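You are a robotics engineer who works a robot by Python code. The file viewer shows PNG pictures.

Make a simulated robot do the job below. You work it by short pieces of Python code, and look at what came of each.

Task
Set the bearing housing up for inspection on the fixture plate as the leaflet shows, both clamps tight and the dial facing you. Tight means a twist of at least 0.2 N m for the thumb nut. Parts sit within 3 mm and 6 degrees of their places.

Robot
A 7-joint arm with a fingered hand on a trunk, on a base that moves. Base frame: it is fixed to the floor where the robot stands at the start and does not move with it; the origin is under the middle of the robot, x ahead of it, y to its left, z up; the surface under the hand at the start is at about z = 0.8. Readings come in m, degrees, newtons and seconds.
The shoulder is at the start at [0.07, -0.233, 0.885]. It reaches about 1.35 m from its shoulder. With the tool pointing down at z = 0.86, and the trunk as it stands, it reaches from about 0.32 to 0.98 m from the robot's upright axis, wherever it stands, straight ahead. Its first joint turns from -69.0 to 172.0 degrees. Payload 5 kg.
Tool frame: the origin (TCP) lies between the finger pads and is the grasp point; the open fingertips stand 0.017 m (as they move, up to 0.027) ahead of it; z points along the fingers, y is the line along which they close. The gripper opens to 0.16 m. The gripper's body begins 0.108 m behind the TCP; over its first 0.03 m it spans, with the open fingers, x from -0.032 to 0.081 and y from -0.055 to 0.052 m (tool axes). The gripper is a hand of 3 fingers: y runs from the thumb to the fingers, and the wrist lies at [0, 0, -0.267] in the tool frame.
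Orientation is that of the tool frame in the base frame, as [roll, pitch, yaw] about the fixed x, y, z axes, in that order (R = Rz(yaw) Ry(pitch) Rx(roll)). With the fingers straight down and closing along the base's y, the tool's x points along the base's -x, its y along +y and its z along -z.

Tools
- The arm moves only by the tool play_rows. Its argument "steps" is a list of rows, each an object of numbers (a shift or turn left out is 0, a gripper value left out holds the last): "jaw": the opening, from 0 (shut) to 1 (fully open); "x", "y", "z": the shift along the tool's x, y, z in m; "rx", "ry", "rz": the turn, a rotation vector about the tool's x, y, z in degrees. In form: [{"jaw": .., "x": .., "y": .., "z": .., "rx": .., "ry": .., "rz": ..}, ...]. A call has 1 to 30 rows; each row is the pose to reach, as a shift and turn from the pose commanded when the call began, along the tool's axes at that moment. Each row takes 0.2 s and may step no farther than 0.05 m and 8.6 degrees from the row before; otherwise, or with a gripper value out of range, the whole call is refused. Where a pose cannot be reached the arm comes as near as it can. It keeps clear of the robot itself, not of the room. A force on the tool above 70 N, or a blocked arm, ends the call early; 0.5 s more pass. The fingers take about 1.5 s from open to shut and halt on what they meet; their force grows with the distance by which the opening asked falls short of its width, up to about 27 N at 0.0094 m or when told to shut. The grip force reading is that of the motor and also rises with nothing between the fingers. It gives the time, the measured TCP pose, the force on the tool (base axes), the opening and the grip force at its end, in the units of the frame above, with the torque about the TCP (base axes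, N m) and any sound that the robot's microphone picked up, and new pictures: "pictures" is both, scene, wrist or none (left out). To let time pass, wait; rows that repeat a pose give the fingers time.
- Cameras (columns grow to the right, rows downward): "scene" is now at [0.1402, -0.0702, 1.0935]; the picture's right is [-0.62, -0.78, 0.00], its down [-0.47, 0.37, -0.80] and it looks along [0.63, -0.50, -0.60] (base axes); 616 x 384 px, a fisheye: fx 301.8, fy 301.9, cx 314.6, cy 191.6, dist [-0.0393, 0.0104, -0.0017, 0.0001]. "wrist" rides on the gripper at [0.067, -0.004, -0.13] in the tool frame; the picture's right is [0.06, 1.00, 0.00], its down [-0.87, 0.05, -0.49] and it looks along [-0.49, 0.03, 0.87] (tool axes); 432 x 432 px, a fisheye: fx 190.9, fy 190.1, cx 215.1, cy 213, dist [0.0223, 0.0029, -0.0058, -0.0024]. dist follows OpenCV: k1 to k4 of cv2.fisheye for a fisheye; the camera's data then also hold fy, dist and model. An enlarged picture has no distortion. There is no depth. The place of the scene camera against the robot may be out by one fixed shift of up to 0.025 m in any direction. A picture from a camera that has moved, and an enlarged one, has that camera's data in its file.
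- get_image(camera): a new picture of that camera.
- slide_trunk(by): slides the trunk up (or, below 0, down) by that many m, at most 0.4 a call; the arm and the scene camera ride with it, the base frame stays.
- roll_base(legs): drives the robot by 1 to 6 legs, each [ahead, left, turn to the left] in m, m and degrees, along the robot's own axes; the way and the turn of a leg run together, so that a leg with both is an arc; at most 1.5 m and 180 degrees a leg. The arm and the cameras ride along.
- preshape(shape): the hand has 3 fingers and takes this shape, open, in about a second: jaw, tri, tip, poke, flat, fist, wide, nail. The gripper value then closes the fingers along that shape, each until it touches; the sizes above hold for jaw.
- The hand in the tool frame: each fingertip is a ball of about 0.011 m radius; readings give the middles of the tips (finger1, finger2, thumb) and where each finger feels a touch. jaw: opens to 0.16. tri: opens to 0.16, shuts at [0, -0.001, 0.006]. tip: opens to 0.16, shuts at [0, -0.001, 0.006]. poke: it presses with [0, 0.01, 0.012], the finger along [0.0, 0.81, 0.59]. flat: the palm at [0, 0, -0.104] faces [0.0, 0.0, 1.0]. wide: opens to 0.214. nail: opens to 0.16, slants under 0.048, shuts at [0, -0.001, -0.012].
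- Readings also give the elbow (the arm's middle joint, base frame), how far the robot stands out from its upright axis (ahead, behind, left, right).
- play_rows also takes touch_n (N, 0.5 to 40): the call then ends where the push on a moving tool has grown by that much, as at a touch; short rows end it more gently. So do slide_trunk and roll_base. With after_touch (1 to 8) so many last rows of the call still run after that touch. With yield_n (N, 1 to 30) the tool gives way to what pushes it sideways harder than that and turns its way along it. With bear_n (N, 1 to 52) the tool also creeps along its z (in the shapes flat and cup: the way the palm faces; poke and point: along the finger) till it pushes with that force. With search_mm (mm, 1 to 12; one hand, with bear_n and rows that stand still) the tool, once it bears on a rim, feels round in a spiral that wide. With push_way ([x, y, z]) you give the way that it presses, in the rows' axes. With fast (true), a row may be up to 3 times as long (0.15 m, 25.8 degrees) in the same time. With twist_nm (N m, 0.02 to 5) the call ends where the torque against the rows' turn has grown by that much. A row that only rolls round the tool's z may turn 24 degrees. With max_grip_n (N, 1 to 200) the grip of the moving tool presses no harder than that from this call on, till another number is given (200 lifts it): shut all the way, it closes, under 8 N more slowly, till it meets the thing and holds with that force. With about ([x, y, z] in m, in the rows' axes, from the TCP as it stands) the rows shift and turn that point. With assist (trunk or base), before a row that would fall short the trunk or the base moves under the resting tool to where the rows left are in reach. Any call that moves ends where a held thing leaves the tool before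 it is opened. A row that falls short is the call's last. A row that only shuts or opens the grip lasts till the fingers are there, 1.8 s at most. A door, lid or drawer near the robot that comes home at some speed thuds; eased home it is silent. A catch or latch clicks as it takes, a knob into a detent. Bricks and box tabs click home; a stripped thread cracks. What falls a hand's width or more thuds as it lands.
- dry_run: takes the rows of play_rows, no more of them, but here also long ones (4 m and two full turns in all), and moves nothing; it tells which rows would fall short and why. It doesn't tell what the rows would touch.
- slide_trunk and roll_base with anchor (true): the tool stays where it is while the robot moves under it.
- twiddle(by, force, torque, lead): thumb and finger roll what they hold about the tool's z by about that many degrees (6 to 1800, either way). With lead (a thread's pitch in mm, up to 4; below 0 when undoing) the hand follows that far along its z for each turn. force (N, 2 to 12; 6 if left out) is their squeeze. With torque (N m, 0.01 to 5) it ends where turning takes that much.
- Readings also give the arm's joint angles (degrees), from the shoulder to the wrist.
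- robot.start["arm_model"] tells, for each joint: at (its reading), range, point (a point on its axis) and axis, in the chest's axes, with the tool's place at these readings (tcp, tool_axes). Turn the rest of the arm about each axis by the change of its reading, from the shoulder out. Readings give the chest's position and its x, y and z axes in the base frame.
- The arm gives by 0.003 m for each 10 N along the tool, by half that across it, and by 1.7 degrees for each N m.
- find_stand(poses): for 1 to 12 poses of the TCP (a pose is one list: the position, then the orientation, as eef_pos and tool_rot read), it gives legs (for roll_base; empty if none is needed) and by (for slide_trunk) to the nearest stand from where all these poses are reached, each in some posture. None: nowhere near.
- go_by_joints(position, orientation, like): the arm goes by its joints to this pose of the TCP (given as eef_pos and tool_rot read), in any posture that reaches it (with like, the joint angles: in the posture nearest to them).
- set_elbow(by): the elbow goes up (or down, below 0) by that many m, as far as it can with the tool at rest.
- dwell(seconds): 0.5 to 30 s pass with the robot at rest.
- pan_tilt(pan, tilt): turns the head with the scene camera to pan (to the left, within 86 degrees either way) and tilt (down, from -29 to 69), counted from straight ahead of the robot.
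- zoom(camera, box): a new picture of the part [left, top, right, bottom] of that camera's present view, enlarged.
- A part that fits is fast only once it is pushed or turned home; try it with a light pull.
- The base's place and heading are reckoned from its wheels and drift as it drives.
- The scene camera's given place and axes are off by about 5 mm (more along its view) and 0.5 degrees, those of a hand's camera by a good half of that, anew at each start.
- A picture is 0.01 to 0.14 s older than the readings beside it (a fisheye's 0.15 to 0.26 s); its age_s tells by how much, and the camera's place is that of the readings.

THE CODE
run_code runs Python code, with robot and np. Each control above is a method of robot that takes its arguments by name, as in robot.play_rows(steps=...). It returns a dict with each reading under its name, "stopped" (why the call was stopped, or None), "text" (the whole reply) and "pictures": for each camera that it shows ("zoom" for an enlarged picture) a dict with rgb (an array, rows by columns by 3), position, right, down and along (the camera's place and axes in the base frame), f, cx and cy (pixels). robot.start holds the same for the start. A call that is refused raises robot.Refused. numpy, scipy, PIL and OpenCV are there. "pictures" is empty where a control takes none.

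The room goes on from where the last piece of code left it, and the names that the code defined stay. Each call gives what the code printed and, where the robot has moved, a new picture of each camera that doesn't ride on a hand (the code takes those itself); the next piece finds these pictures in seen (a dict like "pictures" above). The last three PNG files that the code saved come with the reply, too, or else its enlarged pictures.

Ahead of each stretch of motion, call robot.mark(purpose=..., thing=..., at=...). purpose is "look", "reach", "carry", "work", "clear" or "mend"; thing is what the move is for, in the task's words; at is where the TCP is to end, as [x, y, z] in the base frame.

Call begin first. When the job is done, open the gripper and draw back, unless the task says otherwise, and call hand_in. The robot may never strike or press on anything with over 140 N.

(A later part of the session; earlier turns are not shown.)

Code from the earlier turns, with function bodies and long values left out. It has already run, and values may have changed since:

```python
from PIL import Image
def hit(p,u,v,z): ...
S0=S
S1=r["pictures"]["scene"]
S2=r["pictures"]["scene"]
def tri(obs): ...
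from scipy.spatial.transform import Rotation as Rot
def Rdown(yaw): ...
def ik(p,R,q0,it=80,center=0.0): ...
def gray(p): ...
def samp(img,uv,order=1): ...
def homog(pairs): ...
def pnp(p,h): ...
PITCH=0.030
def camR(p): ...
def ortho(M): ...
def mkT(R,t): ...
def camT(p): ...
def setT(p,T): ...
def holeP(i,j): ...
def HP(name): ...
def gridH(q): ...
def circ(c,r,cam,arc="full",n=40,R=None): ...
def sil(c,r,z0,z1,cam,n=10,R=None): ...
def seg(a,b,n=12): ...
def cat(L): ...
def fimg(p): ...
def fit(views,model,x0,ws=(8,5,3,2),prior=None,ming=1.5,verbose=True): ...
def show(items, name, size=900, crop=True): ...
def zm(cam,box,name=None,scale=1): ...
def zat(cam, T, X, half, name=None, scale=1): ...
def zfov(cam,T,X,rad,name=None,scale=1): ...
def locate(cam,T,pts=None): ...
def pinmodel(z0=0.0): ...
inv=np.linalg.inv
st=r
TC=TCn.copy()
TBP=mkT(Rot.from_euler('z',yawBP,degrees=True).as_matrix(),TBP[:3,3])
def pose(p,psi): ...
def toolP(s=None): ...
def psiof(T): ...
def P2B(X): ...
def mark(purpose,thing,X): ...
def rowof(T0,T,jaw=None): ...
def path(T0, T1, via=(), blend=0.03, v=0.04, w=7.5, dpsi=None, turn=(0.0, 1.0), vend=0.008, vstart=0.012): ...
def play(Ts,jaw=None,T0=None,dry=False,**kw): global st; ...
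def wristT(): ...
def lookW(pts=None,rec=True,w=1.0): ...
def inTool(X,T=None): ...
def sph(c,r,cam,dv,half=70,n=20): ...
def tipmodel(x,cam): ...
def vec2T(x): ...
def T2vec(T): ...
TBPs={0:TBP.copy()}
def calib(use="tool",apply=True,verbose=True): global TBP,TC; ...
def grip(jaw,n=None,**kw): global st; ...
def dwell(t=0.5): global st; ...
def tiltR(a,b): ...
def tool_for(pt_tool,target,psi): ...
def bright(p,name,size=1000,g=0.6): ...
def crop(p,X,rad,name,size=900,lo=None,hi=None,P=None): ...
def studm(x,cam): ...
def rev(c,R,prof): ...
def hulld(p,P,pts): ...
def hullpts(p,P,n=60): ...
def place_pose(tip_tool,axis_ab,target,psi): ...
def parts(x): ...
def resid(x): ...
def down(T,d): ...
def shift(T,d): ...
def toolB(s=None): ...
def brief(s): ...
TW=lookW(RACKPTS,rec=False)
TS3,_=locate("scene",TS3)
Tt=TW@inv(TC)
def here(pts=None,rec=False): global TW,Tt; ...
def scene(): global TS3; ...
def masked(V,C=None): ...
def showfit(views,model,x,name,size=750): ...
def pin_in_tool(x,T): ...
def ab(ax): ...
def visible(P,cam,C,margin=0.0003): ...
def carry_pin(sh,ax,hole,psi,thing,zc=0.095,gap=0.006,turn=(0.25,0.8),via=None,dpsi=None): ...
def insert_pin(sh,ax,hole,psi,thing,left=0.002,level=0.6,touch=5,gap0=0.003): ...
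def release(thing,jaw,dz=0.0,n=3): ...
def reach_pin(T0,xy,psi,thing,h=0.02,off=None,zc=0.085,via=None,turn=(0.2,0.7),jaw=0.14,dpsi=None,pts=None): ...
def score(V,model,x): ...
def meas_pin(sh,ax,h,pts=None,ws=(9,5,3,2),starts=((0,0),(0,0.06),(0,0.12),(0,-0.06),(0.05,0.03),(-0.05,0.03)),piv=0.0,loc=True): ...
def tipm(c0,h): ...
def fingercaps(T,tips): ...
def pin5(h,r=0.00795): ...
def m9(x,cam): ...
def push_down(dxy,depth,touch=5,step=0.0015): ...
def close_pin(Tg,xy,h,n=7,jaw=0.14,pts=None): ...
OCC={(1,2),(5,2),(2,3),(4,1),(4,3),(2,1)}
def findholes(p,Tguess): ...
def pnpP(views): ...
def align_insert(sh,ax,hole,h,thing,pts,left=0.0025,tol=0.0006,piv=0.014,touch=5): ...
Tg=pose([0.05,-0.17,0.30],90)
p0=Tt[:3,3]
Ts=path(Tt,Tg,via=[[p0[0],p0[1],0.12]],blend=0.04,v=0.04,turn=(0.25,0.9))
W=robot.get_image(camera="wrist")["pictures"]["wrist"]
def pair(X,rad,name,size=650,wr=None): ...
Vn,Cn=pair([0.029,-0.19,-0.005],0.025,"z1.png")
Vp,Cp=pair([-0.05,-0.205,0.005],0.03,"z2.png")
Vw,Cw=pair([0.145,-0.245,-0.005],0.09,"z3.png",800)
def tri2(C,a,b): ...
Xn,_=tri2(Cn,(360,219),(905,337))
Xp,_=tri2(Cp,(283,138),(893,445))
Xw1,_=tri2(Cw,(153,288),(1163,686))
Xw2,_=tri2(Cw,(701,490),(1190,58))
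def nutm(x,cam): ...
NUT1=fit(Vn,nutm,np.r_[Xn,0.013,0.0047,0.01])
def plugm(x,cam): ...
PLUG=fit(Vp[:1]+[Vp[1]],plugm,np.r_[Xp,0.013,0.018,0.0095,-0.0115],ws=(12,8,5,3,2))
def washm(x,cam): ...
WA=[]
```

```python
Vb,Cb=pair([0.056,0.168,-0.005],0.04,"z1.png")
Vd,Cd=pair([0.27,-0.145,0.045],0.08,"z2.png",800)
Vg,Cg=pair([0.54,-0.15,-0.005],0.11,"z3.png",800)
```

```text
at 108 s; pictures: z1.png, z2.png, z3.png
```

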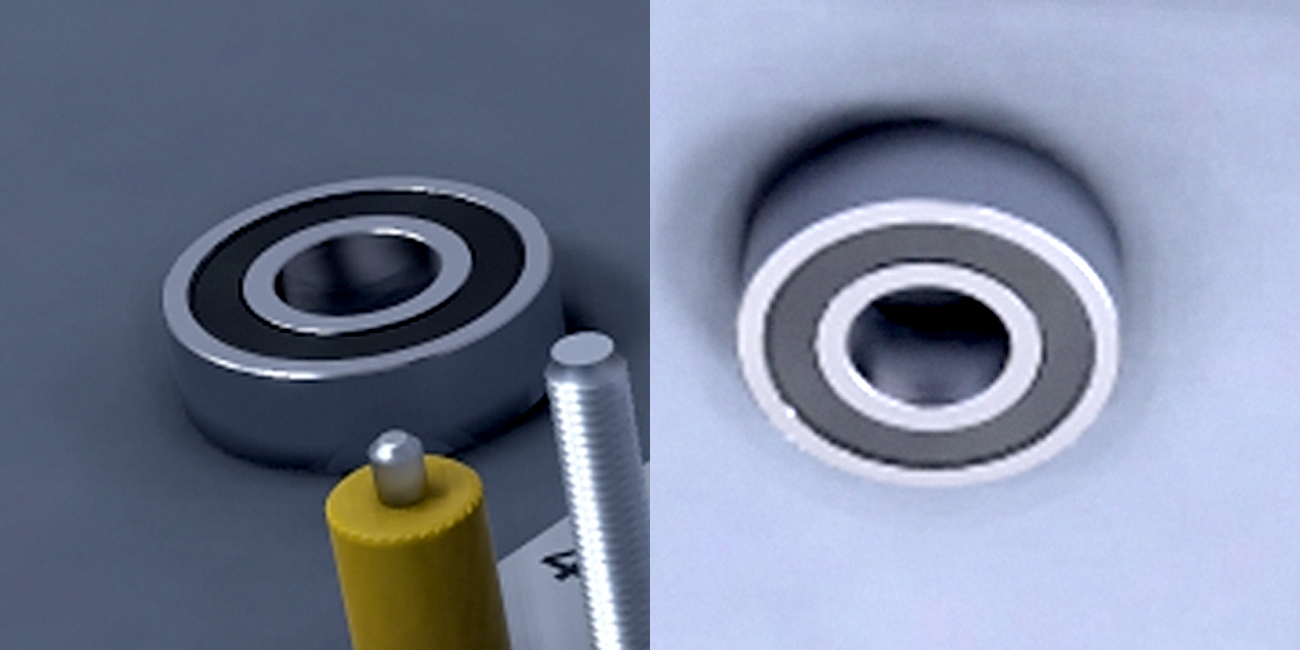

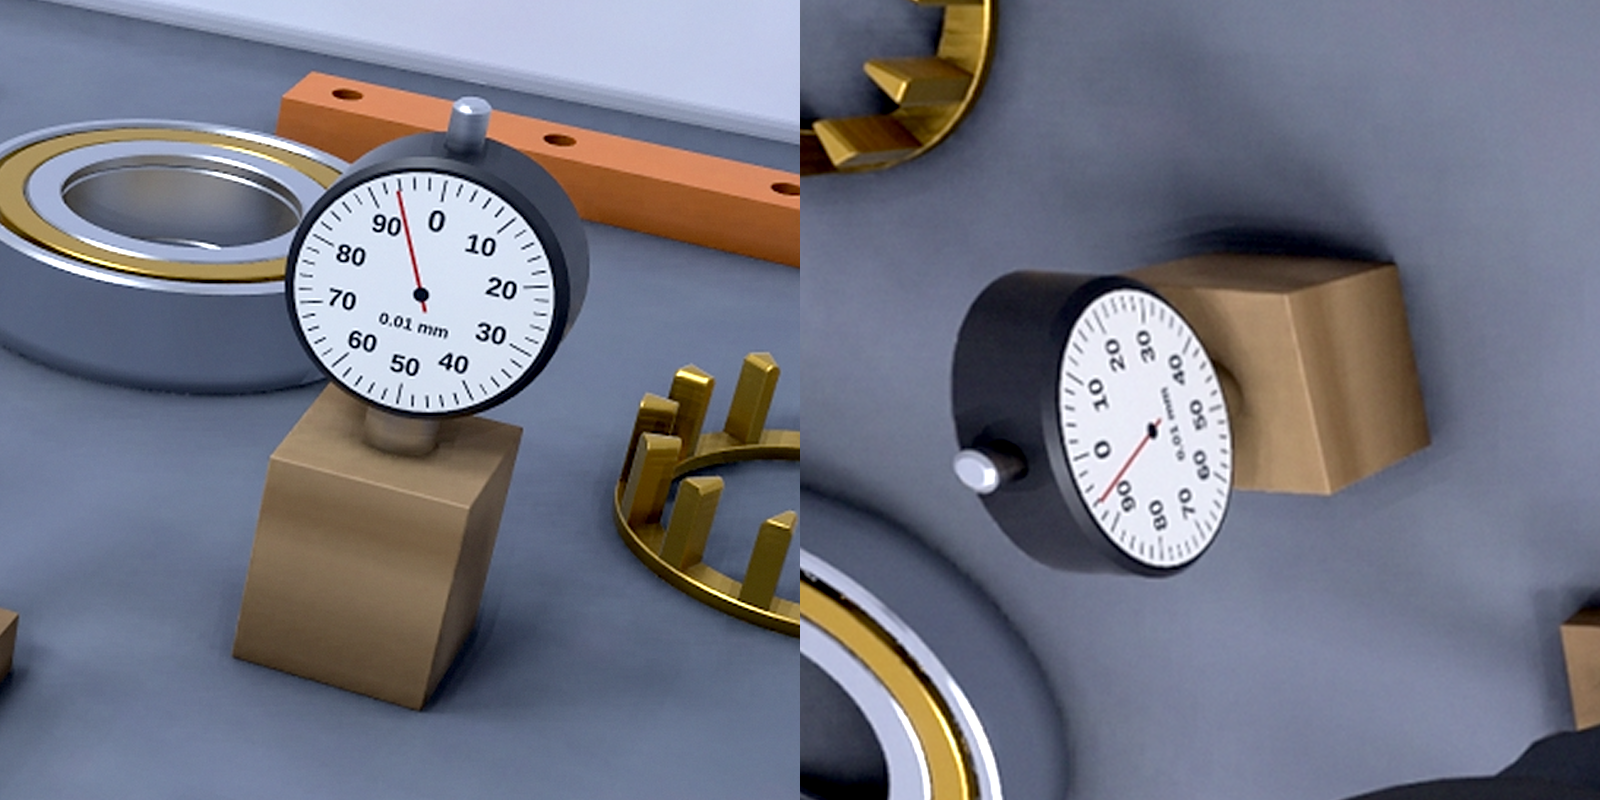

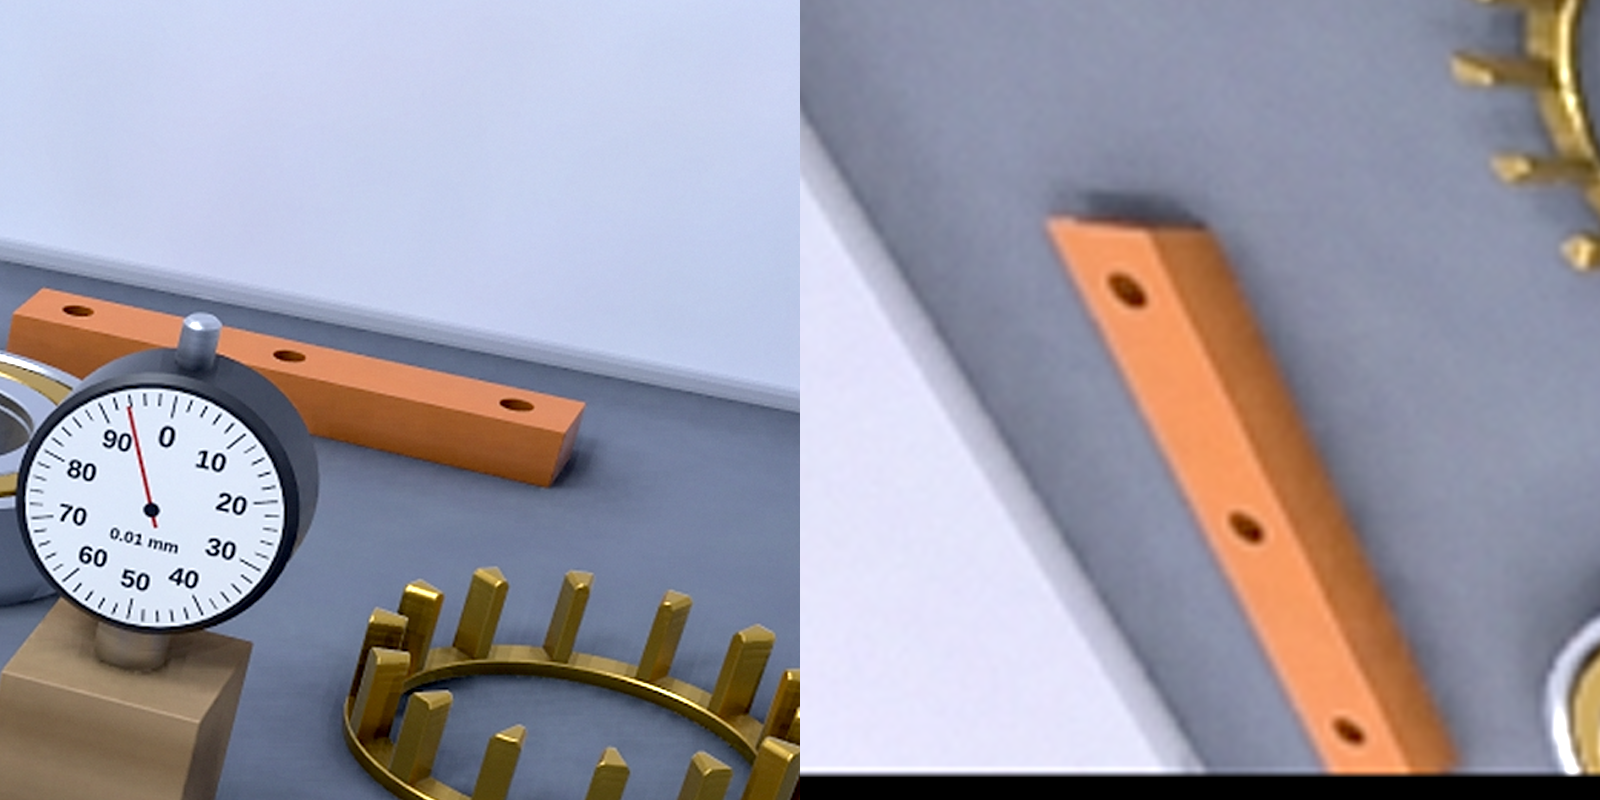

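```python
print("bearing",tri2(Cb,(358,278),(929,344)))
for nm,a,b in (("cap",(471,103),(972,470)),("hub",(421,294),(1152,430)),("blk",(470,507),(1287,294)),("blk2",(272,457),(1328,493)),("blkfoot",(421,711),(1395,264))): print("dial",nm,tri2(Cd,a,b))
for nm,a,b in (("h1",(78,311),(1348,730)),("h2",(289,356),(1246,527)),("h3",(516,404),(1127,290)),("c1",(585,403),(1047,218)),("c2",(566,431),(1152,230)),("c3",(550,487),(1213,228))): print("bridge",nm,tri2(Cg,a,b))
print("back wall",hit(Cg[0],300,315,-0.014),hit(Cg[0],790,408,-0.014))
far=zfov("scene",TS3,[0.49,0.14,-0.005],0.12);cf=crop(far,[0.49,0.14,-0.005],0.12,"z1.png",1000)
# right wall, from the earlier head picture, corrected by the camera's fixed shift
sh3=(TBP@TS3)[:3,3]-camT(robot.get_image(camera="scene")["pictures"]["scene"])[:3,3];print("scene shift",sh3)
def corr(p): 
    T=camT(p);T[:3,3]+=sh3;return setT(p,inv(TBP)@T)
for nm,(u,v) in dict(corner=(395,228),hous=(341,232),edge=(352,268),back=(320,193)).items(): print(nm,hit(corr(S2),u,v,-0.014 if nm!="hous" else -0.004))
print("leg",hit(corr(S1),276,373,-0.812),hit(corr(S1),177,245,-0.812))
print("turntable",hit(corr(S0),398,229,-0.004),hit(corr(S0),415,287,-0.004))
print("base",(inv(TBP)@[0,0,0,1])[:3],st["elbow"],(inv(TBP)@np.r_[st["elbow"],1])[:3])
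```

```text
bearing (array([ 0.0617,  0.1675, -0.0009]), np.float64(0.07))
dial cap (array([ 0.2747, -0.1451,  0.1057]), np.float64(0.23))
dial hub (array([ 0.2652, -0.1452,  0.0704]), np.float64(0.07))
dial blk (array([ 0.2542, -0.165 ,  0.0344]), np.float64(0.18))
dial blk2 (array([ 0.2552, -0.1255,  0.0338]), np.float64(0.22))
dial blkfoot (array([ 0.2552, -0.1648, -0.0137]), np.float64(0.29))
bridge h1 (array([ 0.5428, -0.059 ,  0.0014]), np.float64(0.11))
bridge h2 (array([ 0.5398, -0.1188,  0.0016]), np.float64(0.0))
bridge h3 (array([ 0.5366, -0.1787,  0.0019]), np.float64(0.0))
bridge c1 (array([ 0.5469, -0.1944,  0.0019]), np.float64(0.15))
bridge c2 (array([ 0.5195, -0.1936,  0.0039]), np.float64(0.11))
bridge c3 (array([ 0.5233, -0.1936, -0.0134]), np.float64(0.11))
back wall [ 0.6154 -0.1068 -0.014 ] [ 0.6158 -0.2403 -0.014 ]
scene shift [-0.0125 -0.0079  0.0246]
corner [-0.1194 -0.8282 -0.014 ]
hous [-0.0556 -0.7423 -0.004 ]
edge [-0.1177 -0.6901 -0.014 ]
back [ 0.0701 -0.8338 -0.014 ]
leg [-0.0609  0.266  -0.812 ] [-0.0611  1.305  -0.812 ]
turntable [ 0.0555 -0.4546 -0.004 ] [-0.0534 -0.452  -0.004 ]
base [-0.4096 -0.3276 -0.8119] [0.1806, -0.4719, 1.3813] [ 0.0152 -0.6018  0.5693]
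at 108 s; pictures: z1.png
```

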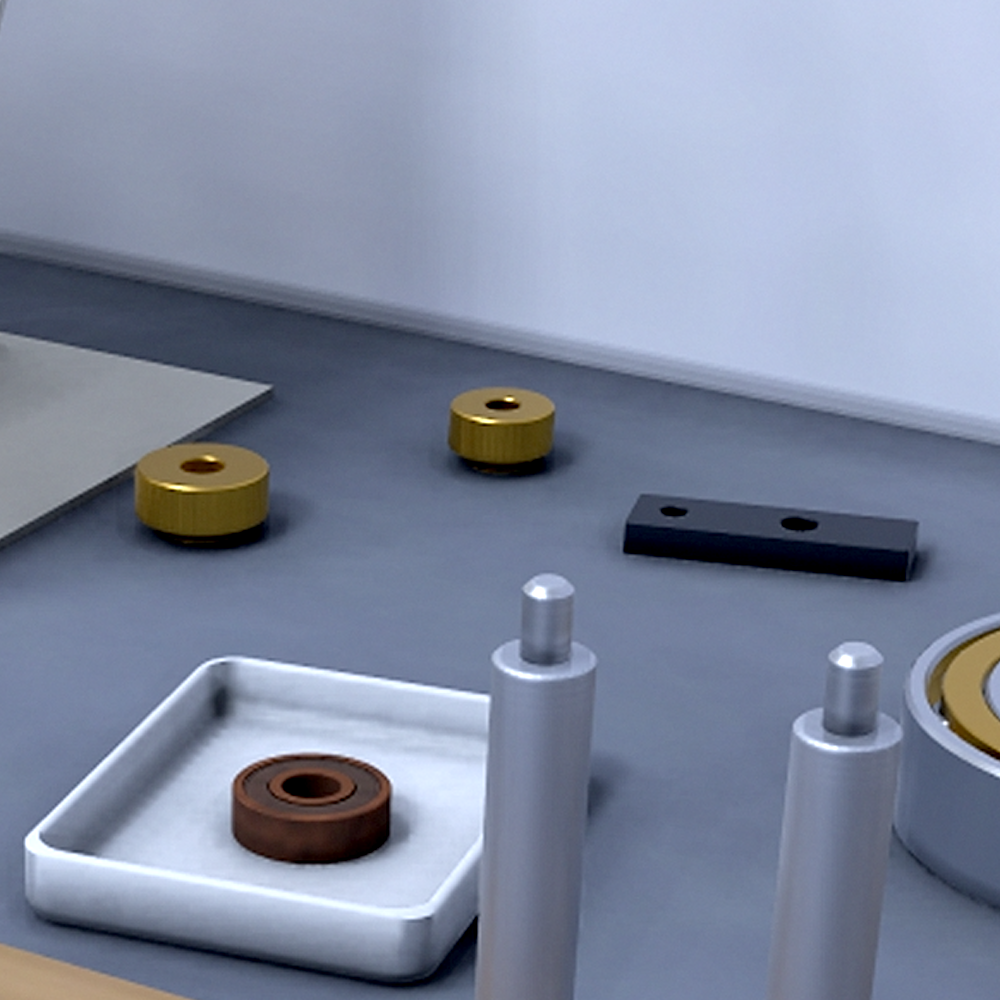

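```python
ZT=-0.014
n2=hit(cf,502,404,0.001);n3=hit(cf,203,465,0.003);print("nut2",n2,np.linalg.norm(hit(cf,449,420,-0.003)-hit(cf,555,422,-0.003)),"nut3",n3,np.linalg.norm(hit(cf,135,485,-0.002)-hit(cf,270,487,-0.002)))
print("bar foot",hit(cf,623,554,ZT),hit(cf,907,581,ZT))
for z in (-0.006,-0.005): print("bar top",[hit(cf,u,v,z) for u,v in ((625,522),(909,549),(918,520),(640,494),(674,511),(799,523))])
def stand_eval(bx,by,th,h,targets,verbose=True):
    Rb=Rot.from_euler('z',th,degrees=True).as_matrix();o=np.array([bx,by,h-0.812]);out=[]
    for nm,X,psi in targets:
        q,e,pts=ik(Rb.T@(np.array(X)-o),Rb.T@Rdown(psi),[140,22,-112,115,-65,40,np.clip(120-(psi-th+36.2-0)+36.2,-170,170)],center=0.05)
        el=Rb@pts[3]+o;out.append((nm,e,q,el))
        if verbose: print("  %-8s err %.3f"%(nm,e),q.round().astype(int),"elbow",el.round(2))
    return out
TG=[("hous",(-0.01,-0.71,0.02),90),("housHi",(-0.01,-0.71,0.2),90),("plate",(0,0,0.04),90),("D1",(-0.06,0,0.08),0),("plug",(-0.041,-0.195,0.015),0),("nut1",(0.035,-0.19,0.005),0),("w2",(0.142,-0.304,0.01),90),("bar1",(0.50,0.08,0.005),90),("nut2",tuple(n2),0),("bridge",(0.54,-0.119,0.01),90),("dialHi",(0,0,0.24),0)]
for cand in ((-0.46,0.063,0,0.884),(-0.47,-0.02,0,0.884),(-0.5,-0.05,15,0.884),(-0.45,0.0,-20,0.884)):
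    print(cand);stand_eval(*cand,TG)
```

```text
nut2 [0.5357 0.1644 0.001 ] 0.02649403051679842 nut3 [0.4544 0.2019 0.003 ] 0.032455671128553645
bar foot [ 0.4957  0.1095 -0.014 ] [ 0.5153  0.0454 -0.014 ]
bar top [array([ 0.4955,  0.1095, -0.006 ]), array([ 0.5146,  0.0455, -0.006 ]), array([ 0.5332,  0.0511, -0.006 ]), array([ 0.5142,  0.1148, -0.006 ]), array([ 0.5082,  0.1028, -0.006 ]), array([ 0.5166,  0.0742, -0.006 ])]
bar top [array([ 0.493 ,  0.1084, -0.005 ]), array([ 0.5121,  0.0446, -0.005 ]), array([ 0.5306,  0.0502, -0.005 ]), array([ 0.5117,  0.1137, -0.005 ]), array([ 0.5057,  0.1017, -0.005 ]), array([ 0.5141,  0.0732, -0.005 ])]
(-0.46, 0.063, 0, 0.884)
  hous     err 0.326 [ 170   64 -147   94  -84   26  -73] elbow [-0.32 -0.66  0.33]
  housHi   err 0.292 [ 170   68 -147   88  -84   23  -77] elbow [-0.32 -0.68  0.3 ]
  plate    err 0.000 [ 142   32 -102  134  -69   43   15] elbow [-0.09 -0.43  0.46]
  D1       err 0.000 [146  33 -95 137 -69  50 111] elbow [-0.12 -0.45  0.48]
  plug     err 0.000 [ 149   55 -110  144  -81   44   87] elbow [-0.2  -0.61  0.37]
  nut1     err 0.000 [ 146   50 -116  135  -79   38   81] elbow [-0.17 -0.58  0.39]
  w2       err 0.000 [ 148   52 -129  119  -84   33  -34] elbow [-0.18 -0.6   0.37]
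  bar1     err 0.000 [ 124   -4 -138   53  -72   56  -39] elbow [ 0.08 -0.1   0.36]
  nut2     err 0.018 [ 116  -18 -147   28  -84   69   37] elbow [0.1  0.02 0.27]
  bridge   err 0.000 [ 123    5 -144   48  -76   57  -56] elbow [ 0.1  -0.2   0.35]
  dialHi   err 0.000 [ 162   28 -110  116  -77   63   85] elbow [-0.22 -0.4   0.56]
(-0.47, -0.02, 0, 0.884)
  hous     err 0.230 [ 170   75 -147  114  -84   20  -55] elbow [-0.34 -0.79  0.23]
  housHi   err 0.256 [ 170   62 -147  101  -84   31  -62] elbow [-0.32 -0.74  0.35]
  plate    err 0.000 [ 141   23 -101  128  -66   42   20] elbow [-0.06 -0.43  0.48]
  D1       err 0.000 [143  24 -94 131 -66  48 116] elbow [-0.09 -0.45  0.5 ]
  plug     err 0.000 [ 145   45 -105  142  -74   43   99] elbow [-0.15 -0.62  0.41]
  nut1     err 0.000 [ 142   42 -112  134  -74   38   90] elbow [-0.12 -0.6   0.42]
  w2       err 0.000 [ 144   46 -124  120  -80   34  -24] elbow [-0.14 -0.63  0.4 ]
  bar1     err 0.000 [ 123  -14 -147   45  -64   67  -33] elbow [ 0.07 -0.1   0.34]
  nut2     err 0.032 [ 114  -23 -147   24  -78   68   45] elbow [ 0.07 -0.01  0.25]
  bridge   err 0.000 [ 121   -3 -147   42  -76   63  -54] elbow [ 0.09 -0.21  0.33]
  dialHi   err 0.000 [ 159   20 -106  112  -73   63   92] elbow [-0.2  -0.41  0.57]
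(-0.5, -0.05, 15, 0.884)
  hous     err 0.371 [ 170   56 -147  144  -84   26   -4] elbow [-0.17 -0.67  0.4 ]
  housHi   err 0.416 [ 170   66 -147  102  -84   30  -47] elbow [-0.17 -0.73  0.31]
  plate    err 0.000 [ 143   33 -107  131  -70   42   24] elbow [-0.01 -0.44  0.46]
  D1       err 0.000 [ 146   33 -100  133  -70   48  120] elbow [-0.03 -0.45  0.48]
  plug     err 0.008 [ 170   46 -137  144  -62   45  102] elbow [-0.18 -0.6   0.47]
  nut1     err 0.000 [ 148   53 -116  137  -81   38   94] elbow [-0.06 -0.62  0.37]
  w2       err 0.000 [ 158   56 -138  123  -84   34  -22] elbow [-0.11 -0.66  0.37]
  bar1     err 0.000 [ 122    2 -143   48  -75   58  -37] elbow [ 0.1  -0.13  0.35]
  nut2     err 0.040 [ 114   -8 -147   28  -83   67   44] elbow [ 0.1  -0.03  0.27]
  bridge   err 0.000 [ 123   15 -143   49  -81   52  -53] elbow [ 0.12 -0.25  0.35]
  dialHi   err 0.000 [ 162   27 -114  114  -78   62   94] elbow [-0.15 -0.43  0.56]
(-0.45, 0.0, -20, 0.884)
  hous     err 0.000 [ 155   53 -146  104  -84   33  -76] elbow [-0.45 -0.71  0.38]
  housHi   err 0.059 [ 165   46 -147   97  -84   41  -78] elbow [-0.47 -0.65  0.45]
  plate    err 0.000 [140   9 -95 122 -62  42  12] elbow [-0.14 -0.41  0.5 ]
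  D1       err 0.000 [142  12 -88 126 -62  47 107] elbow [-0.18 -0.43  0.52]
  plug     err 0.000 [ 140   30 -101  135  -67   40   90] elbow [-0.24 -0.58  0.46]
  nut1     err 0.000 [ 138   25 -107  127  -67   37   83] elbow [-0.2  -0.55  0.46]
  w2       err 0.000 [ 137   27 -118  112  -70   37  -29] elbow [-0.2  -0.57  0.44]
  bar1     err 0.064 [ 132  -23 -139   57  -34   67   -8] elbow [-0.01 -0.15  0.39]
  nut2     err 0.119 [ 128  -23 -131   54  -46   61   75] elbow [ 0.01 -0.15  0.36]
  bridge   err 0.021 [ 120  -23 -147   34  -65   71  -49] elbow [ 0.04 -0.17  0.3 ]
  dialHi   err 0.000 [156  10 -98 107 -68  64  85] elbow [-0.27 -0.37  0.58]
at 108 s; pictures: none, as the robot has not moved
```

```python
TGB=[("hous",(-0.01,-0.71,0.02),90),("housHi",(-0.01,-0.71,0.2),90),("mid",(0,-0.4,0.2),90),("plate",(0,0,0.04),90),("plateHi",(0,0,0.13),90)]
for cand in ((-0.45,0.08,-30,0.884),(-0.45,0.05,-35,0.884),(-0.47,0.12,-38,0.884),(-0.45,0.05,-30,1.0)):
    print(cand);stand_eval(*cand,TGB)
W_=lambda X:np.array([X[0],X[1],X[2]+0.267])
near=[(0,0,0.04),(-0.06,0,0.08),(-0.041,-0.195,0.015),(0.035,-0.19,0.005),(0,-0.06,0.05),(0,0.06,0.05),(0.142,-0.304,0.01)]
farT=[(0.515,0.08,0.005),(0.536,0.164,0.005),(0.54,-0.119,0.01)]
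res=[]
for sx in np.arange(-0.5,-0.15,0.01):
  for sy in np.arange(-0.6,0.5,0.01):
    for h in (0.86,0.884,0.92,0.96,1.0,1.05):
        S=np.array([sx,sy,h-0.812]);dn=min(np.linalg.norm(W_(X)-S) for X in near);df=max(np.linalg.norm(W_(X)-S) for X in farT)
        res.append((min(dn-0.40,0.99-df),sx,sy,h,dn,df))
res.sort(reverse=True)
for r_ in res[:200:20]: print(np.round(r_,3))
```

```text
(-0.45, 0.08, -30, 0.884)
  hous     err 0.000 [ 140   44 -136   89  -84   34  -87] elbow [-0.44 -0.62  0.38]
  housHi   err 0.028 [ 153   34 -147   80  -84   48  -95] elbow [-0.44 -0.53  0.49]
  mid      err 0.000 [ 157   28 -129  104  -80   54  -60] elbow [-0.44 -0.47  0.53]
  plate    err 0.000 [140   9 -96 122 -62  42   1] elbow [-0.22 -0.38  0.5 ]
  plateHi  err 0.000 [147  10 -95 116 -64  52  -4] elbow [-0.27 -0.36  0.54]
(-0.45, 0.05, -35, 0.884)
  hous     err 0.000 [ 137   37 -133   90  -80   36  -84] elbow [-0.44 -0.63  0.4 ]
  housHi   err 0.006 [ 150   25 -147   77  -84   54  -97] elbow [-0.42 -0.52  0.51]
  mid      err 0.000 [ 155   23 -124  104  -76   56  -57] elbow [-0.44 -0.47  0.54]
  plate    err 0.000 [140   3 -93 118 -60  43   1] elbow [-0.23 -0.37  0.51]
  plateHi  err 0.000 [147   4 -92 113 -63  52  -4] elbow [-0.28 -0.36  0.55]
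(-0.47, 0.12, -38, 0.884)
  hous     err 0.000 [ 133   30 -136   76  -80   40  -94] elbow [-0.42 -0.55  0.39]
  housHi   err 0.020 [ 143   21 -147   65  -84   55 -105] elbow [-0.4  -0.46  0.48]
  mid      err 0.000 [ 153   20 -129   95  -76   56  -67] elbow [-0.45 -0.39  0.54]
  plate    err 0.000 [140   5 -97 117 -61  43  -8] elbow [-0.28 -0.34  0.5 ]
  plateHi  err 0.000 [147   6 -96 111 -64  52 -14] elbow [-0.33 -0.31  0.54]
(-0.45, 0.05, -30, 1.0)
  hous     err 0.000 [ 130   49 -129   97  -80   24  -79] elbow [-0.44 -0.69  0.42]
  housHi   err 0.000 [ 146   39 -140   89  -84   40  -87] elbow [-0.44 -0.61  0.55]
  mid      err 0.000 [ 147   34 -120  115  -75   43  -45] elbow [-0.41 -0.57  0.59]
  plate    err 0.000 [131   3 -98 125 -59  30   8] elbow [-0.14 -0.39  0.56]
  plateHi  err 0.000 [138   6 -95 122 -60  40   5] elbow [-0.19 -0.39  0.61]
[ 0.077 -0.16   0.42   0.86   0.477  0.913]
[ 0.065 -0.16   0.44   0.86   0.492  0.925]
[ 0.062 -0.18   0.45   0.96   0.462  0.927]
[ 0.059 -0.17   0.47   0.96   0.475  0.931]
[ 0.057 -0.21   0.41   0.92   0.459  0.933]
[ 0.054 -0.22   0.4    0.92   0.456  0.936]
[ 0.053 -0.22   0.39   0.884  0.466  0.937]
[ 0.051 -0.19   0.47   1.05   0.459  0.939]
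[ 0.05 -0.27  0.3   0.86  0.45  0.94]
[ 0.049 -0.16   0.4    0.884  0.449  0.895]
at 108 s; pictures: none, as the robot has not moved
```

```python
res=[]
for th in range(-20,70,5):
  for bx in np.arange(-0.62,-0.405,0.01):
    for by in np.arange(-0.5,0.4,0.01):
      c,s=np.cos(np.radians(th)),np.sin(np.radians(th));S2_=np.array([bx+0.069*c+0.233*s,by+0.069*s-0.233*c])
      bear=[np.degrees(np.arctan2(X[1]-S2_[1],X[0]-S2_[0]))-th for X in near+farT]
      if min(bear)<-28 or max(bear)>45: continue
      for h in (0.884,0.95,1.02):
        S=np.r_[S2_,h-0.812];dn=min(np.linalg.norm(W_(X)-S) for X in near);df=max(np.linalg.norm(W_(X)-S) for X in farT)
        res.append((min(dn-0.40,0.99-df),bx,by,th,h,dn,df,S[0],S[1]))
res.sort(reverse=True)
for r_ in res[:60:5]: print(np.round(r_,3))
TGC=[t for t in TG if t[0] not in("hous","housHi")]+[("nut2Hi",(0.5,0.14,0.12),0),("bearing",(0.062,0.168,0.005),0),("dial",(0.275,-0.145,0.08),0)]
print(res[0]);stand_eval(res[0][1],res[0][2],res[0][3],res[0][4],TGC);
```

```text
[  0.028  -0.41    0.3   -10.      0.884   0.428   0.962  -0.383   0.059]
[  0.027  -0.41    0.31  -10.      0.884   0.429   0.963  -0.383   0.069]
[ 0.026 -0.44   0.23  -5.     0.884  0.431  0.964 -0.392 -0.008]
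[ 0.025 -0.45   0.19   0.     0.884  0.425  0.961 -0.381 -0.043]
[  0.024  -0.41    0.26  -10.      0.884   0.424   0.955  -0.383   0.019]
[ 0.024 -0.45   0.2    0.     0.884  0.424  0.959 -0.381 -0.033]
[ 0.024 -0.43   0.26  -5.     0.884  0.424  0.955 -0.382  0.022]
[ 0.023 -0.43   0.24  -5.     0.884  0.423  0.953 -0.382  0.002]
[ 0.022 -0.44   0.21  -5.     0.884  0.432  0.968 -0.392 -0.028]
[ 0.02  -0.44   0.2   -5.     0.884  0.432  0.97  -0.392 -0.038]
[ 0.018 -0.42   0.19  -5.     0.884  0.418  0.953 -0.372 -0.048]
[ 0.018 -0.45   0.25  -5.     0.884  0.439  0.972 -0.402  0.012]
(np.float64(0.027861712332932498), np.float64(-0.4099999999999998), np.float64(0.3000000000000007), -10, 0.884, np.float64(0.4278617123329325), np.float64(0.9615474059543536), np.float64(-0.3825082904385522), np.float64(0.058558069289138065))
  plate    err 0.000 [ 149   49 -111  138  -79   44  -14] elbow [-0.24 -0.37  0.41]
  D1       err 0.000 [ 155   52 -106  141  -82   53   78] elbow [-0.29 -0.38  0.41]
  plug     err 0.022 [ 170   59 -145  134  -84   38   48] elbow [-0.38 -0.42  0.37]
  nut1     err 0.000 [ 161   58 -139  128  -84   34   46] elbow [-0.34 -0.42  0.36]
  w2       err 0.000 [ 154   54 -144  106  -84   32  -63] elbow [-0.28 -0.4   0.37]
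  bar1     err 0.000 [ 126    6 -132   64  -74   49  -49] elbow [ 0.07 -0.05  0.39]
  nut2     err 0.000 [ 124   -4 -136   53  -72   56   42] elbow [0.1  0.05 0.36]
  bridge   err 0.000 [ 122    7 -147   45  -78   58  -73] elbow [ 0.09 -0.08  0.34]
  dialHi   err 0.014 [ 170   39 -123  121  -84   62   57] elbow [-0.34 -0.28  0.52]
  nut2Hi   err 0.000 [ 134   -6 -146   55  -70   68   40] elbow [0.04 0.06 0.44]
  bearing  err 0.000 [ 139   29 -105  132  -67   38   95] elbow [-0.09 -0.24  0.45]
  dial     err 0.000 [ 144   35 -134   95  -80   41   37] elbow [-0.14 -0.29  0.45]
at 108 s; pictures: none, as the robot has not moved
```

```python
def baseP():
    x,y,h=st["robot x, y, heading"];p=(inv(TBP)@[x,y,0,1])[:2];return p[0],p[1],h-np.degrees(np.arctan2(TBP[1,0],TBP[0,0]))
def leg_to(bx,by,th):
    x,y,h=baseP();d=Rot.from_euler('z',-h,degrees=True).apply([bx-x,by-y,0])[:2];a=np.radians(th-h)
    if abs(a)<1e-6: return [d[0],d[1],0.0]
    V=np.array([[np.sin(a),-(1-np.cos(a))],[1-np.cos(a),np.sin(a)]])/a
    v=np.linalg.solve(V,d);return [round(float(v[0]),4),round(float(v[1]),4),round(float(th-h),2)]
print(baseP());leg=leg_to(-0.455,0.09,-37);print(leg)
mark("reach","bearing housing",[-0.16,-0.30,0.28])
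st=robot.roll_base(legs=[leg]);brief(st);print(baseP(),st["head pan, tilt"])
```

```text
(np.float64(-0.4111262106591674), np.float64(-0.3285597827517064), np.float64(35.96095476746251))
[-0.051, 0.4478, -72.96]
t 111.5 P [-0.1644 -0.2868  0.2793] psi 17.6 tilt [0.02 0.21] F [-0.7  0.8 -0.9] M [0.01 0.01 0.02] w 0.095 grip 0.0 q [ 170   29 -119  114  -84   67   16] STOP: None
    ['cut short: leg 1']
(np.float64(-0.46004989188191725), np.float64(0.09817821623747909), np.float64(-36.23904523253749)) [-3.0, 34.1]
at 111 s; pictures: scene
```

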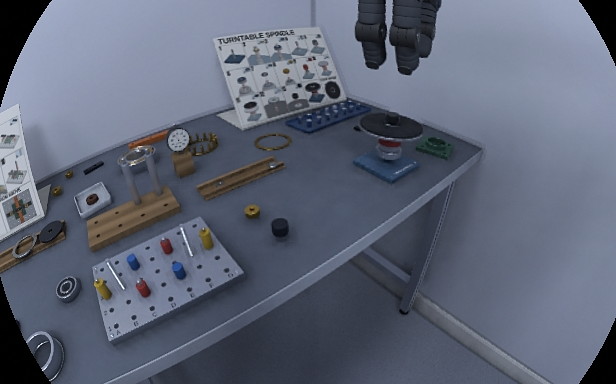

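```python
print(st["text"])
dwell()
STAND=1;TBPs[1]=TBP.copy()
def scene_guess():
    T=camT(robot.get_image(camera="scene")["pictures"]["scene"]);h=np.radians(st["robot x, y, heading"][2]+0.2)
    T[:3,3]+=Rot.from_euler('z',h).apply(sh3);return inv(TBP)@T
Tg_=scene_guess();z=zfov("scene",Tg_,[0,0,0],0.13)
cz=crop(z,[0,0,0],0.13,"z1.png",900,P=np.array([holeP(i,j) for i in range(7) for j in range(5)]))
z=zfov("scene",Tg_,[0.08,-0.7,0.02],0.2);bright(z,"z2.png",1100,0.8)
```

```text
time: 111.5
eef_pos: [0.2223, -0.1101, 1.0918]
tool_rot: [179.8, 0.1, 161.4]
ft_force: [-0.1, 1.1, -0.9]
wrist_torque: [0.01, 0.0, 0.02]
gripper_width: 0.095
finger_force: 0.0
shape: jaw
fingertips: [[0.0151, 0.0586, 0.0072], [-0.0146, 0.0581, 0.0072], [0.0001, -0.0598, 0.005]]
joint angles: [169.7, 28.9, -118.9, 113.6, -83.5, 67.1, 15.9]
elbow: [-0.1916, 0.0576, 1.3803]
trunk travel left (down, up): [-0.275, 0.665]
robot x, y, heading: [0.2105, 0.3735, -72.4]
stands out: [0.548, 0.28, 0.28, 0.573]
chest position: [0.2072, 0.3696, 0.8839]
chest axes: [[0.3021, -0.9533, -0.0022], [0.9533, 0.3021, 0.0036], [-0.0027, -0.0032, 1.0]]
head pan, tilt: [-3.0, 34.1]
cut short: leg 1
t 112.0 P [-0.1635 -0.2862  0.2791] psi 17.7 tilt [0.03 0.17] F [0.2 0.2 0. ] M [-0.   -0.01  0.03] w 0.095 grip 0.1 q [ 170   29 -119  114  -84   67   16] STOP: None
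at 112 s; pictures: scene, z1.png, z2.png
```

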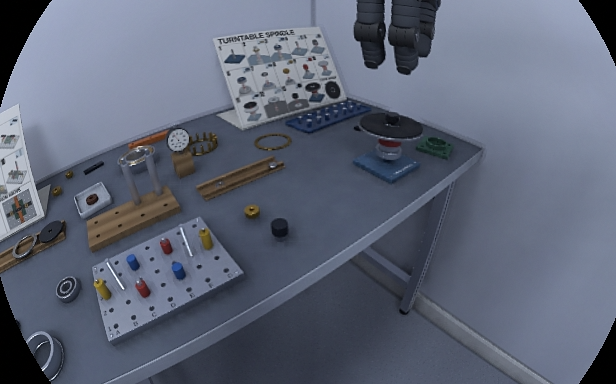

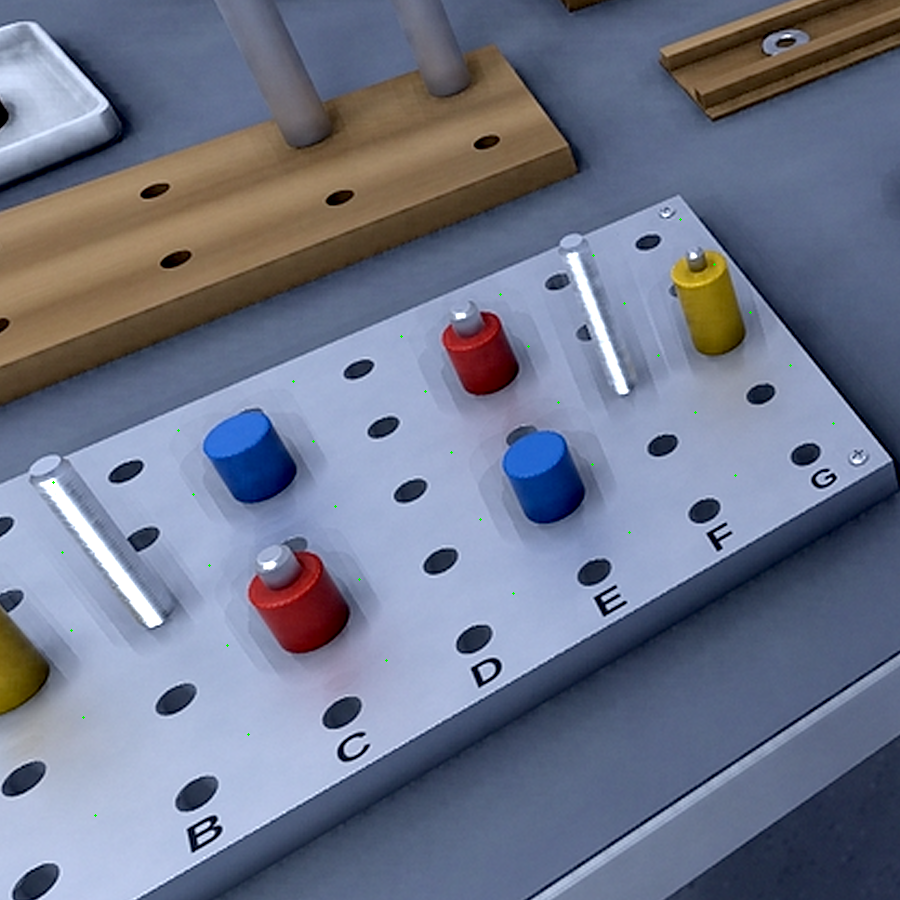

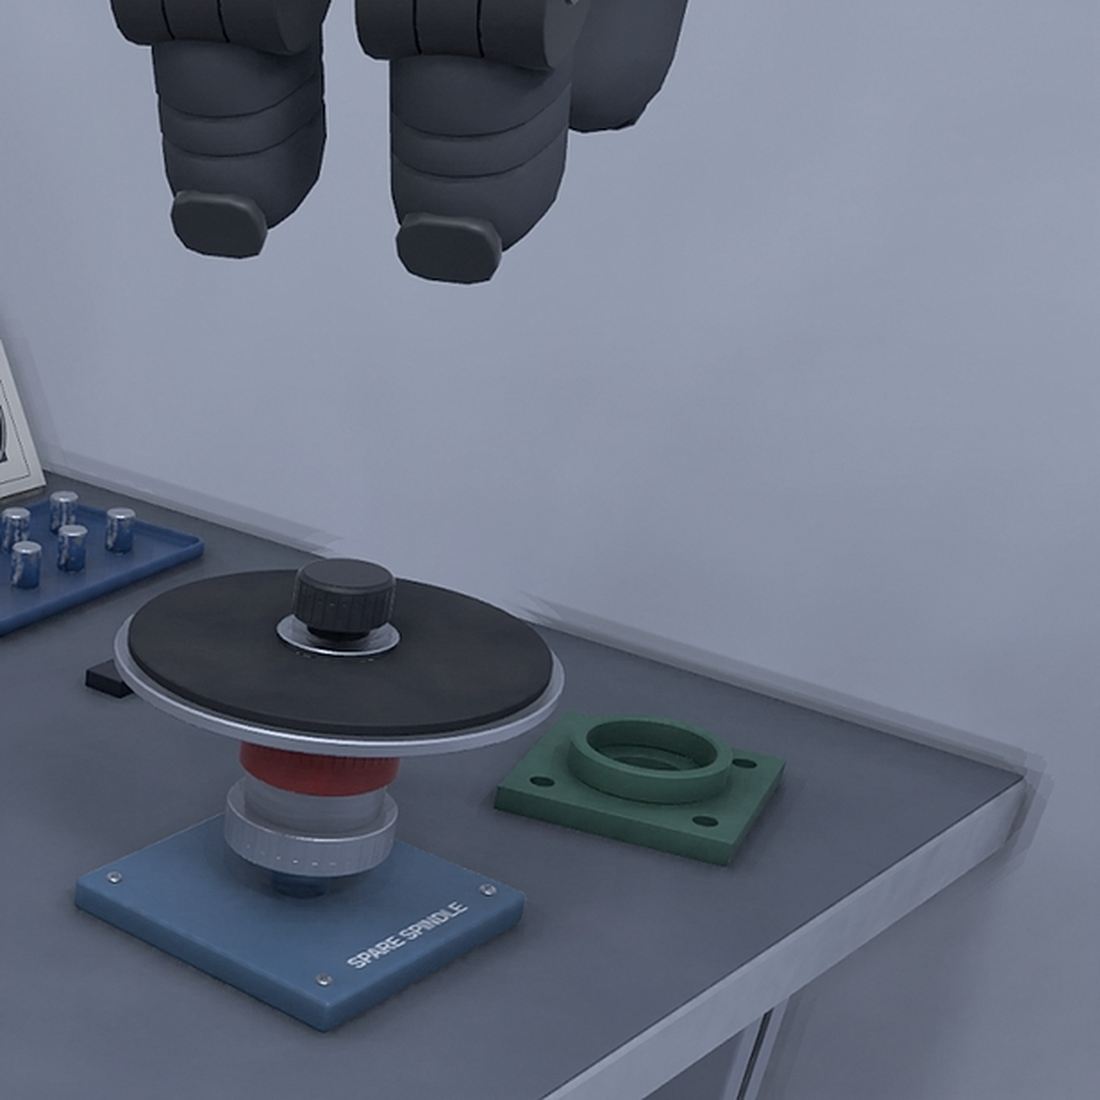

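```python
clk={(3,2):(410,490),(3,0):(474,638),(6,0):(805,454),(6,4):(648,242),(1,0):(197,793),(1,4):(126,471)}
TS3,e,n=pnpP([(cz,{k:(np.array(v,float),0) for k,v in clk.items()})]);scene();print(TS3[:3,3],Tg_[:3,3])
D=TS3@inv(Tg_);print(Rot.from_matrix(D[:3,:3]).as_rotvec(degrees=True))
W=robot.get_image(camera="wrist")["pictures"]["wrist"]
z=zfov("wrist",wristT(),[0,0,0],0.15)
czw=crop(z,[0,0,0],0.15,"z1.png",900,P=np.array([holeP(i,j) for i in range(7) for j in range(5)]))
bright(W,"w.png",1000,0.7)
```

```text
scene located: rms mm 0.043 n 37
[-0.3389 -0.0162  0.3105] [-0.347  -0.007   0.3106]
[ 0.4099  0.0999 -0.9475]
at 112 s; pictures: z1.png, w.png
```

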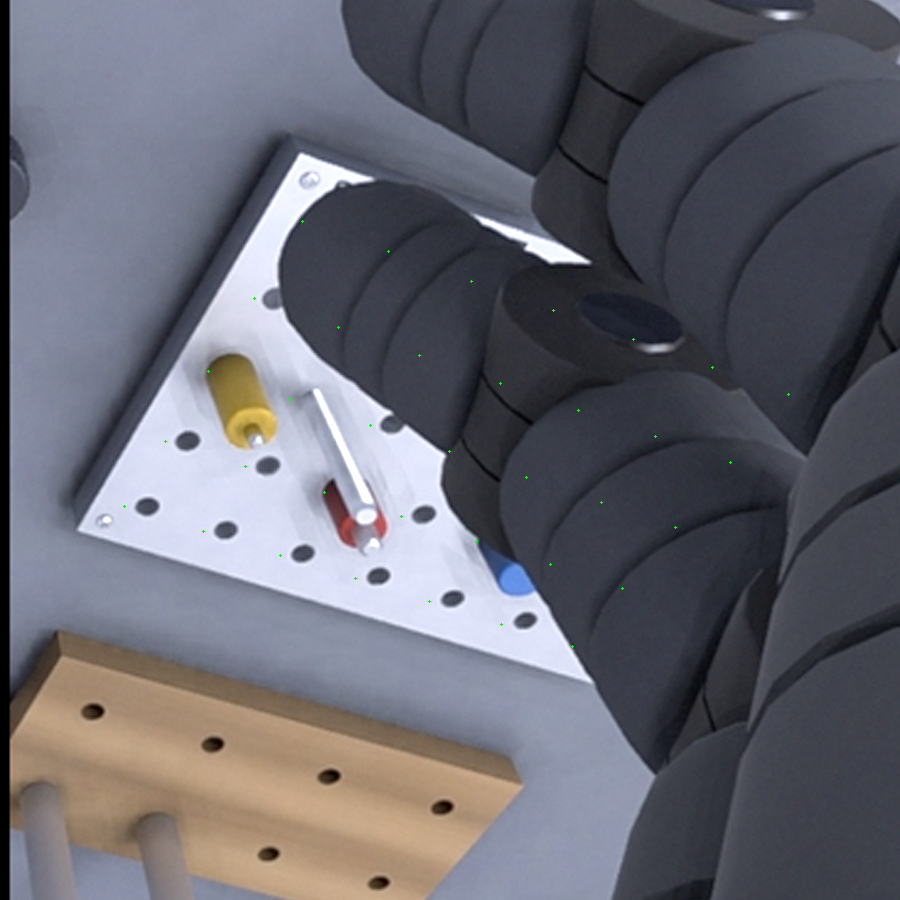

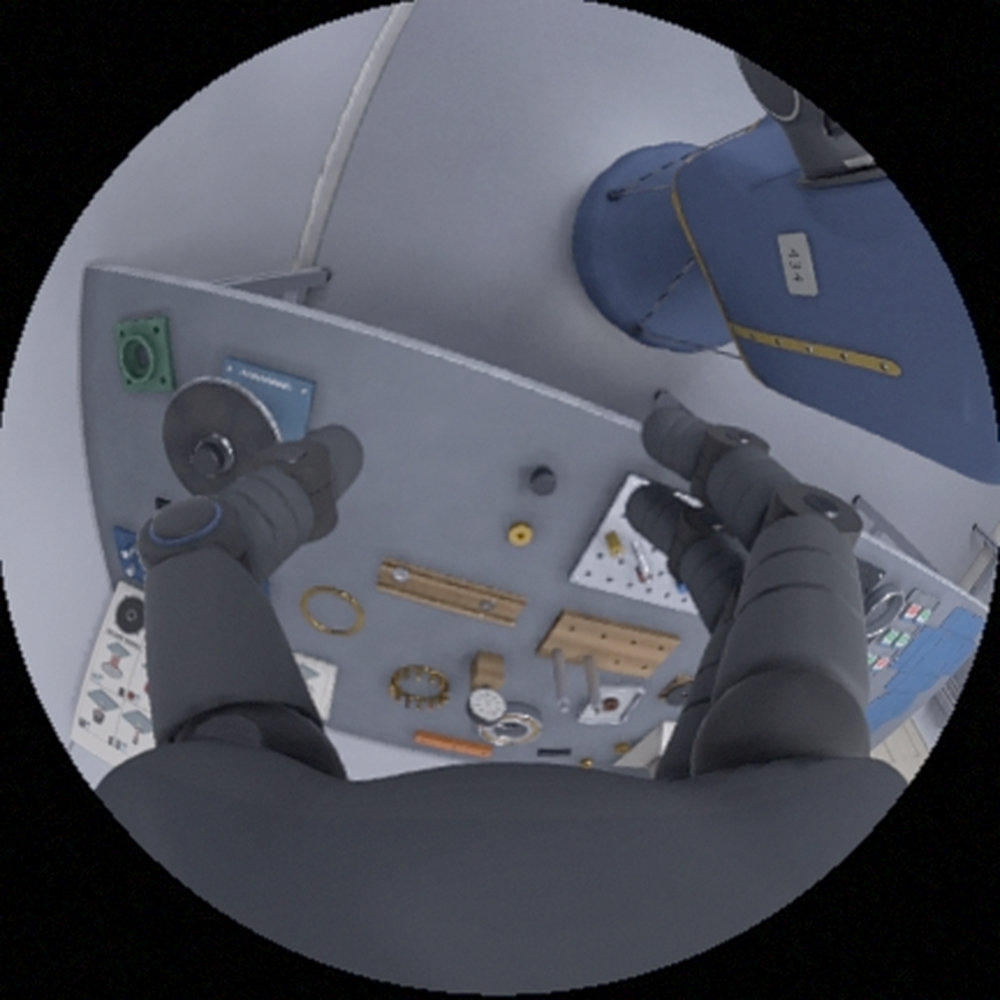

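```python
cl={(6,4):(147,506),(6,3):(187,440),(5,3):(267,465),(5,4):(226,530),(4,4):(302,553),(3,4):(378,576),(2,4):(453,598),(1,4):(525,620),(3,3):(424,514)}
for (X,Y),uv in (((0.156,-0.065),(93,711)),((0.156,-0.015),(213,744)),((0.156,0.035),(329,776)),((0.156,0.085),(442,807)),((0.204,0.035),(268,854)),((0.204,0.085),(379,882))): cl[(3-Y/PITCH,X/PITCH+2)]=uv
TW,e,n=pnpP([(czw,{k:(np.array(v,float),0) for k,v in cl.items()})]);print(e,n)
D=TW@inv(wristT());print(D[:3,3],Rot.from_matrix(D[:3,:3]).as_rotvec(degrees=True))
def set_stand(TW):
    global TBP
    A=toolB()@TC@inv(TW);yaw=np.arctan2(A[1,0],A[0,0]);R=Rot.from_euler('z',yaw).as_matrix()
    TBP=mkT(R,(toolB()@TC)[:3,3]-R@TW[:3,3]);TBPs[STAND]=TBP.copy();print("plate in base",TBP[:3,3],np.degrees(yaw))
set_stand(TW);Tt=TW@inv(TC);print(Tt[:3,3],baseP())
Vh,Ch=pair([-0.01,-0.71,0.0],0.075,"z1.png",800)
Vt,Ct=pair([0.03,-0.55,0.05],0.2,"z2.png",800)
```

```text
0.18109738300190972 15
[ 0.0029 -0.0071  0.0012] [-0.1116 -0.0816 -0.7591]
plate in base [0.5252 0.0294 0.8105] -35.40178595946472
[-0.1648 -0.2906  0.2806] (np.float64(-0.4559073117205348), np.float64(0.09788016897473656), np.float64(-36.99821404053529))
at 112 s; pictures: z1.png, z2.png
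```

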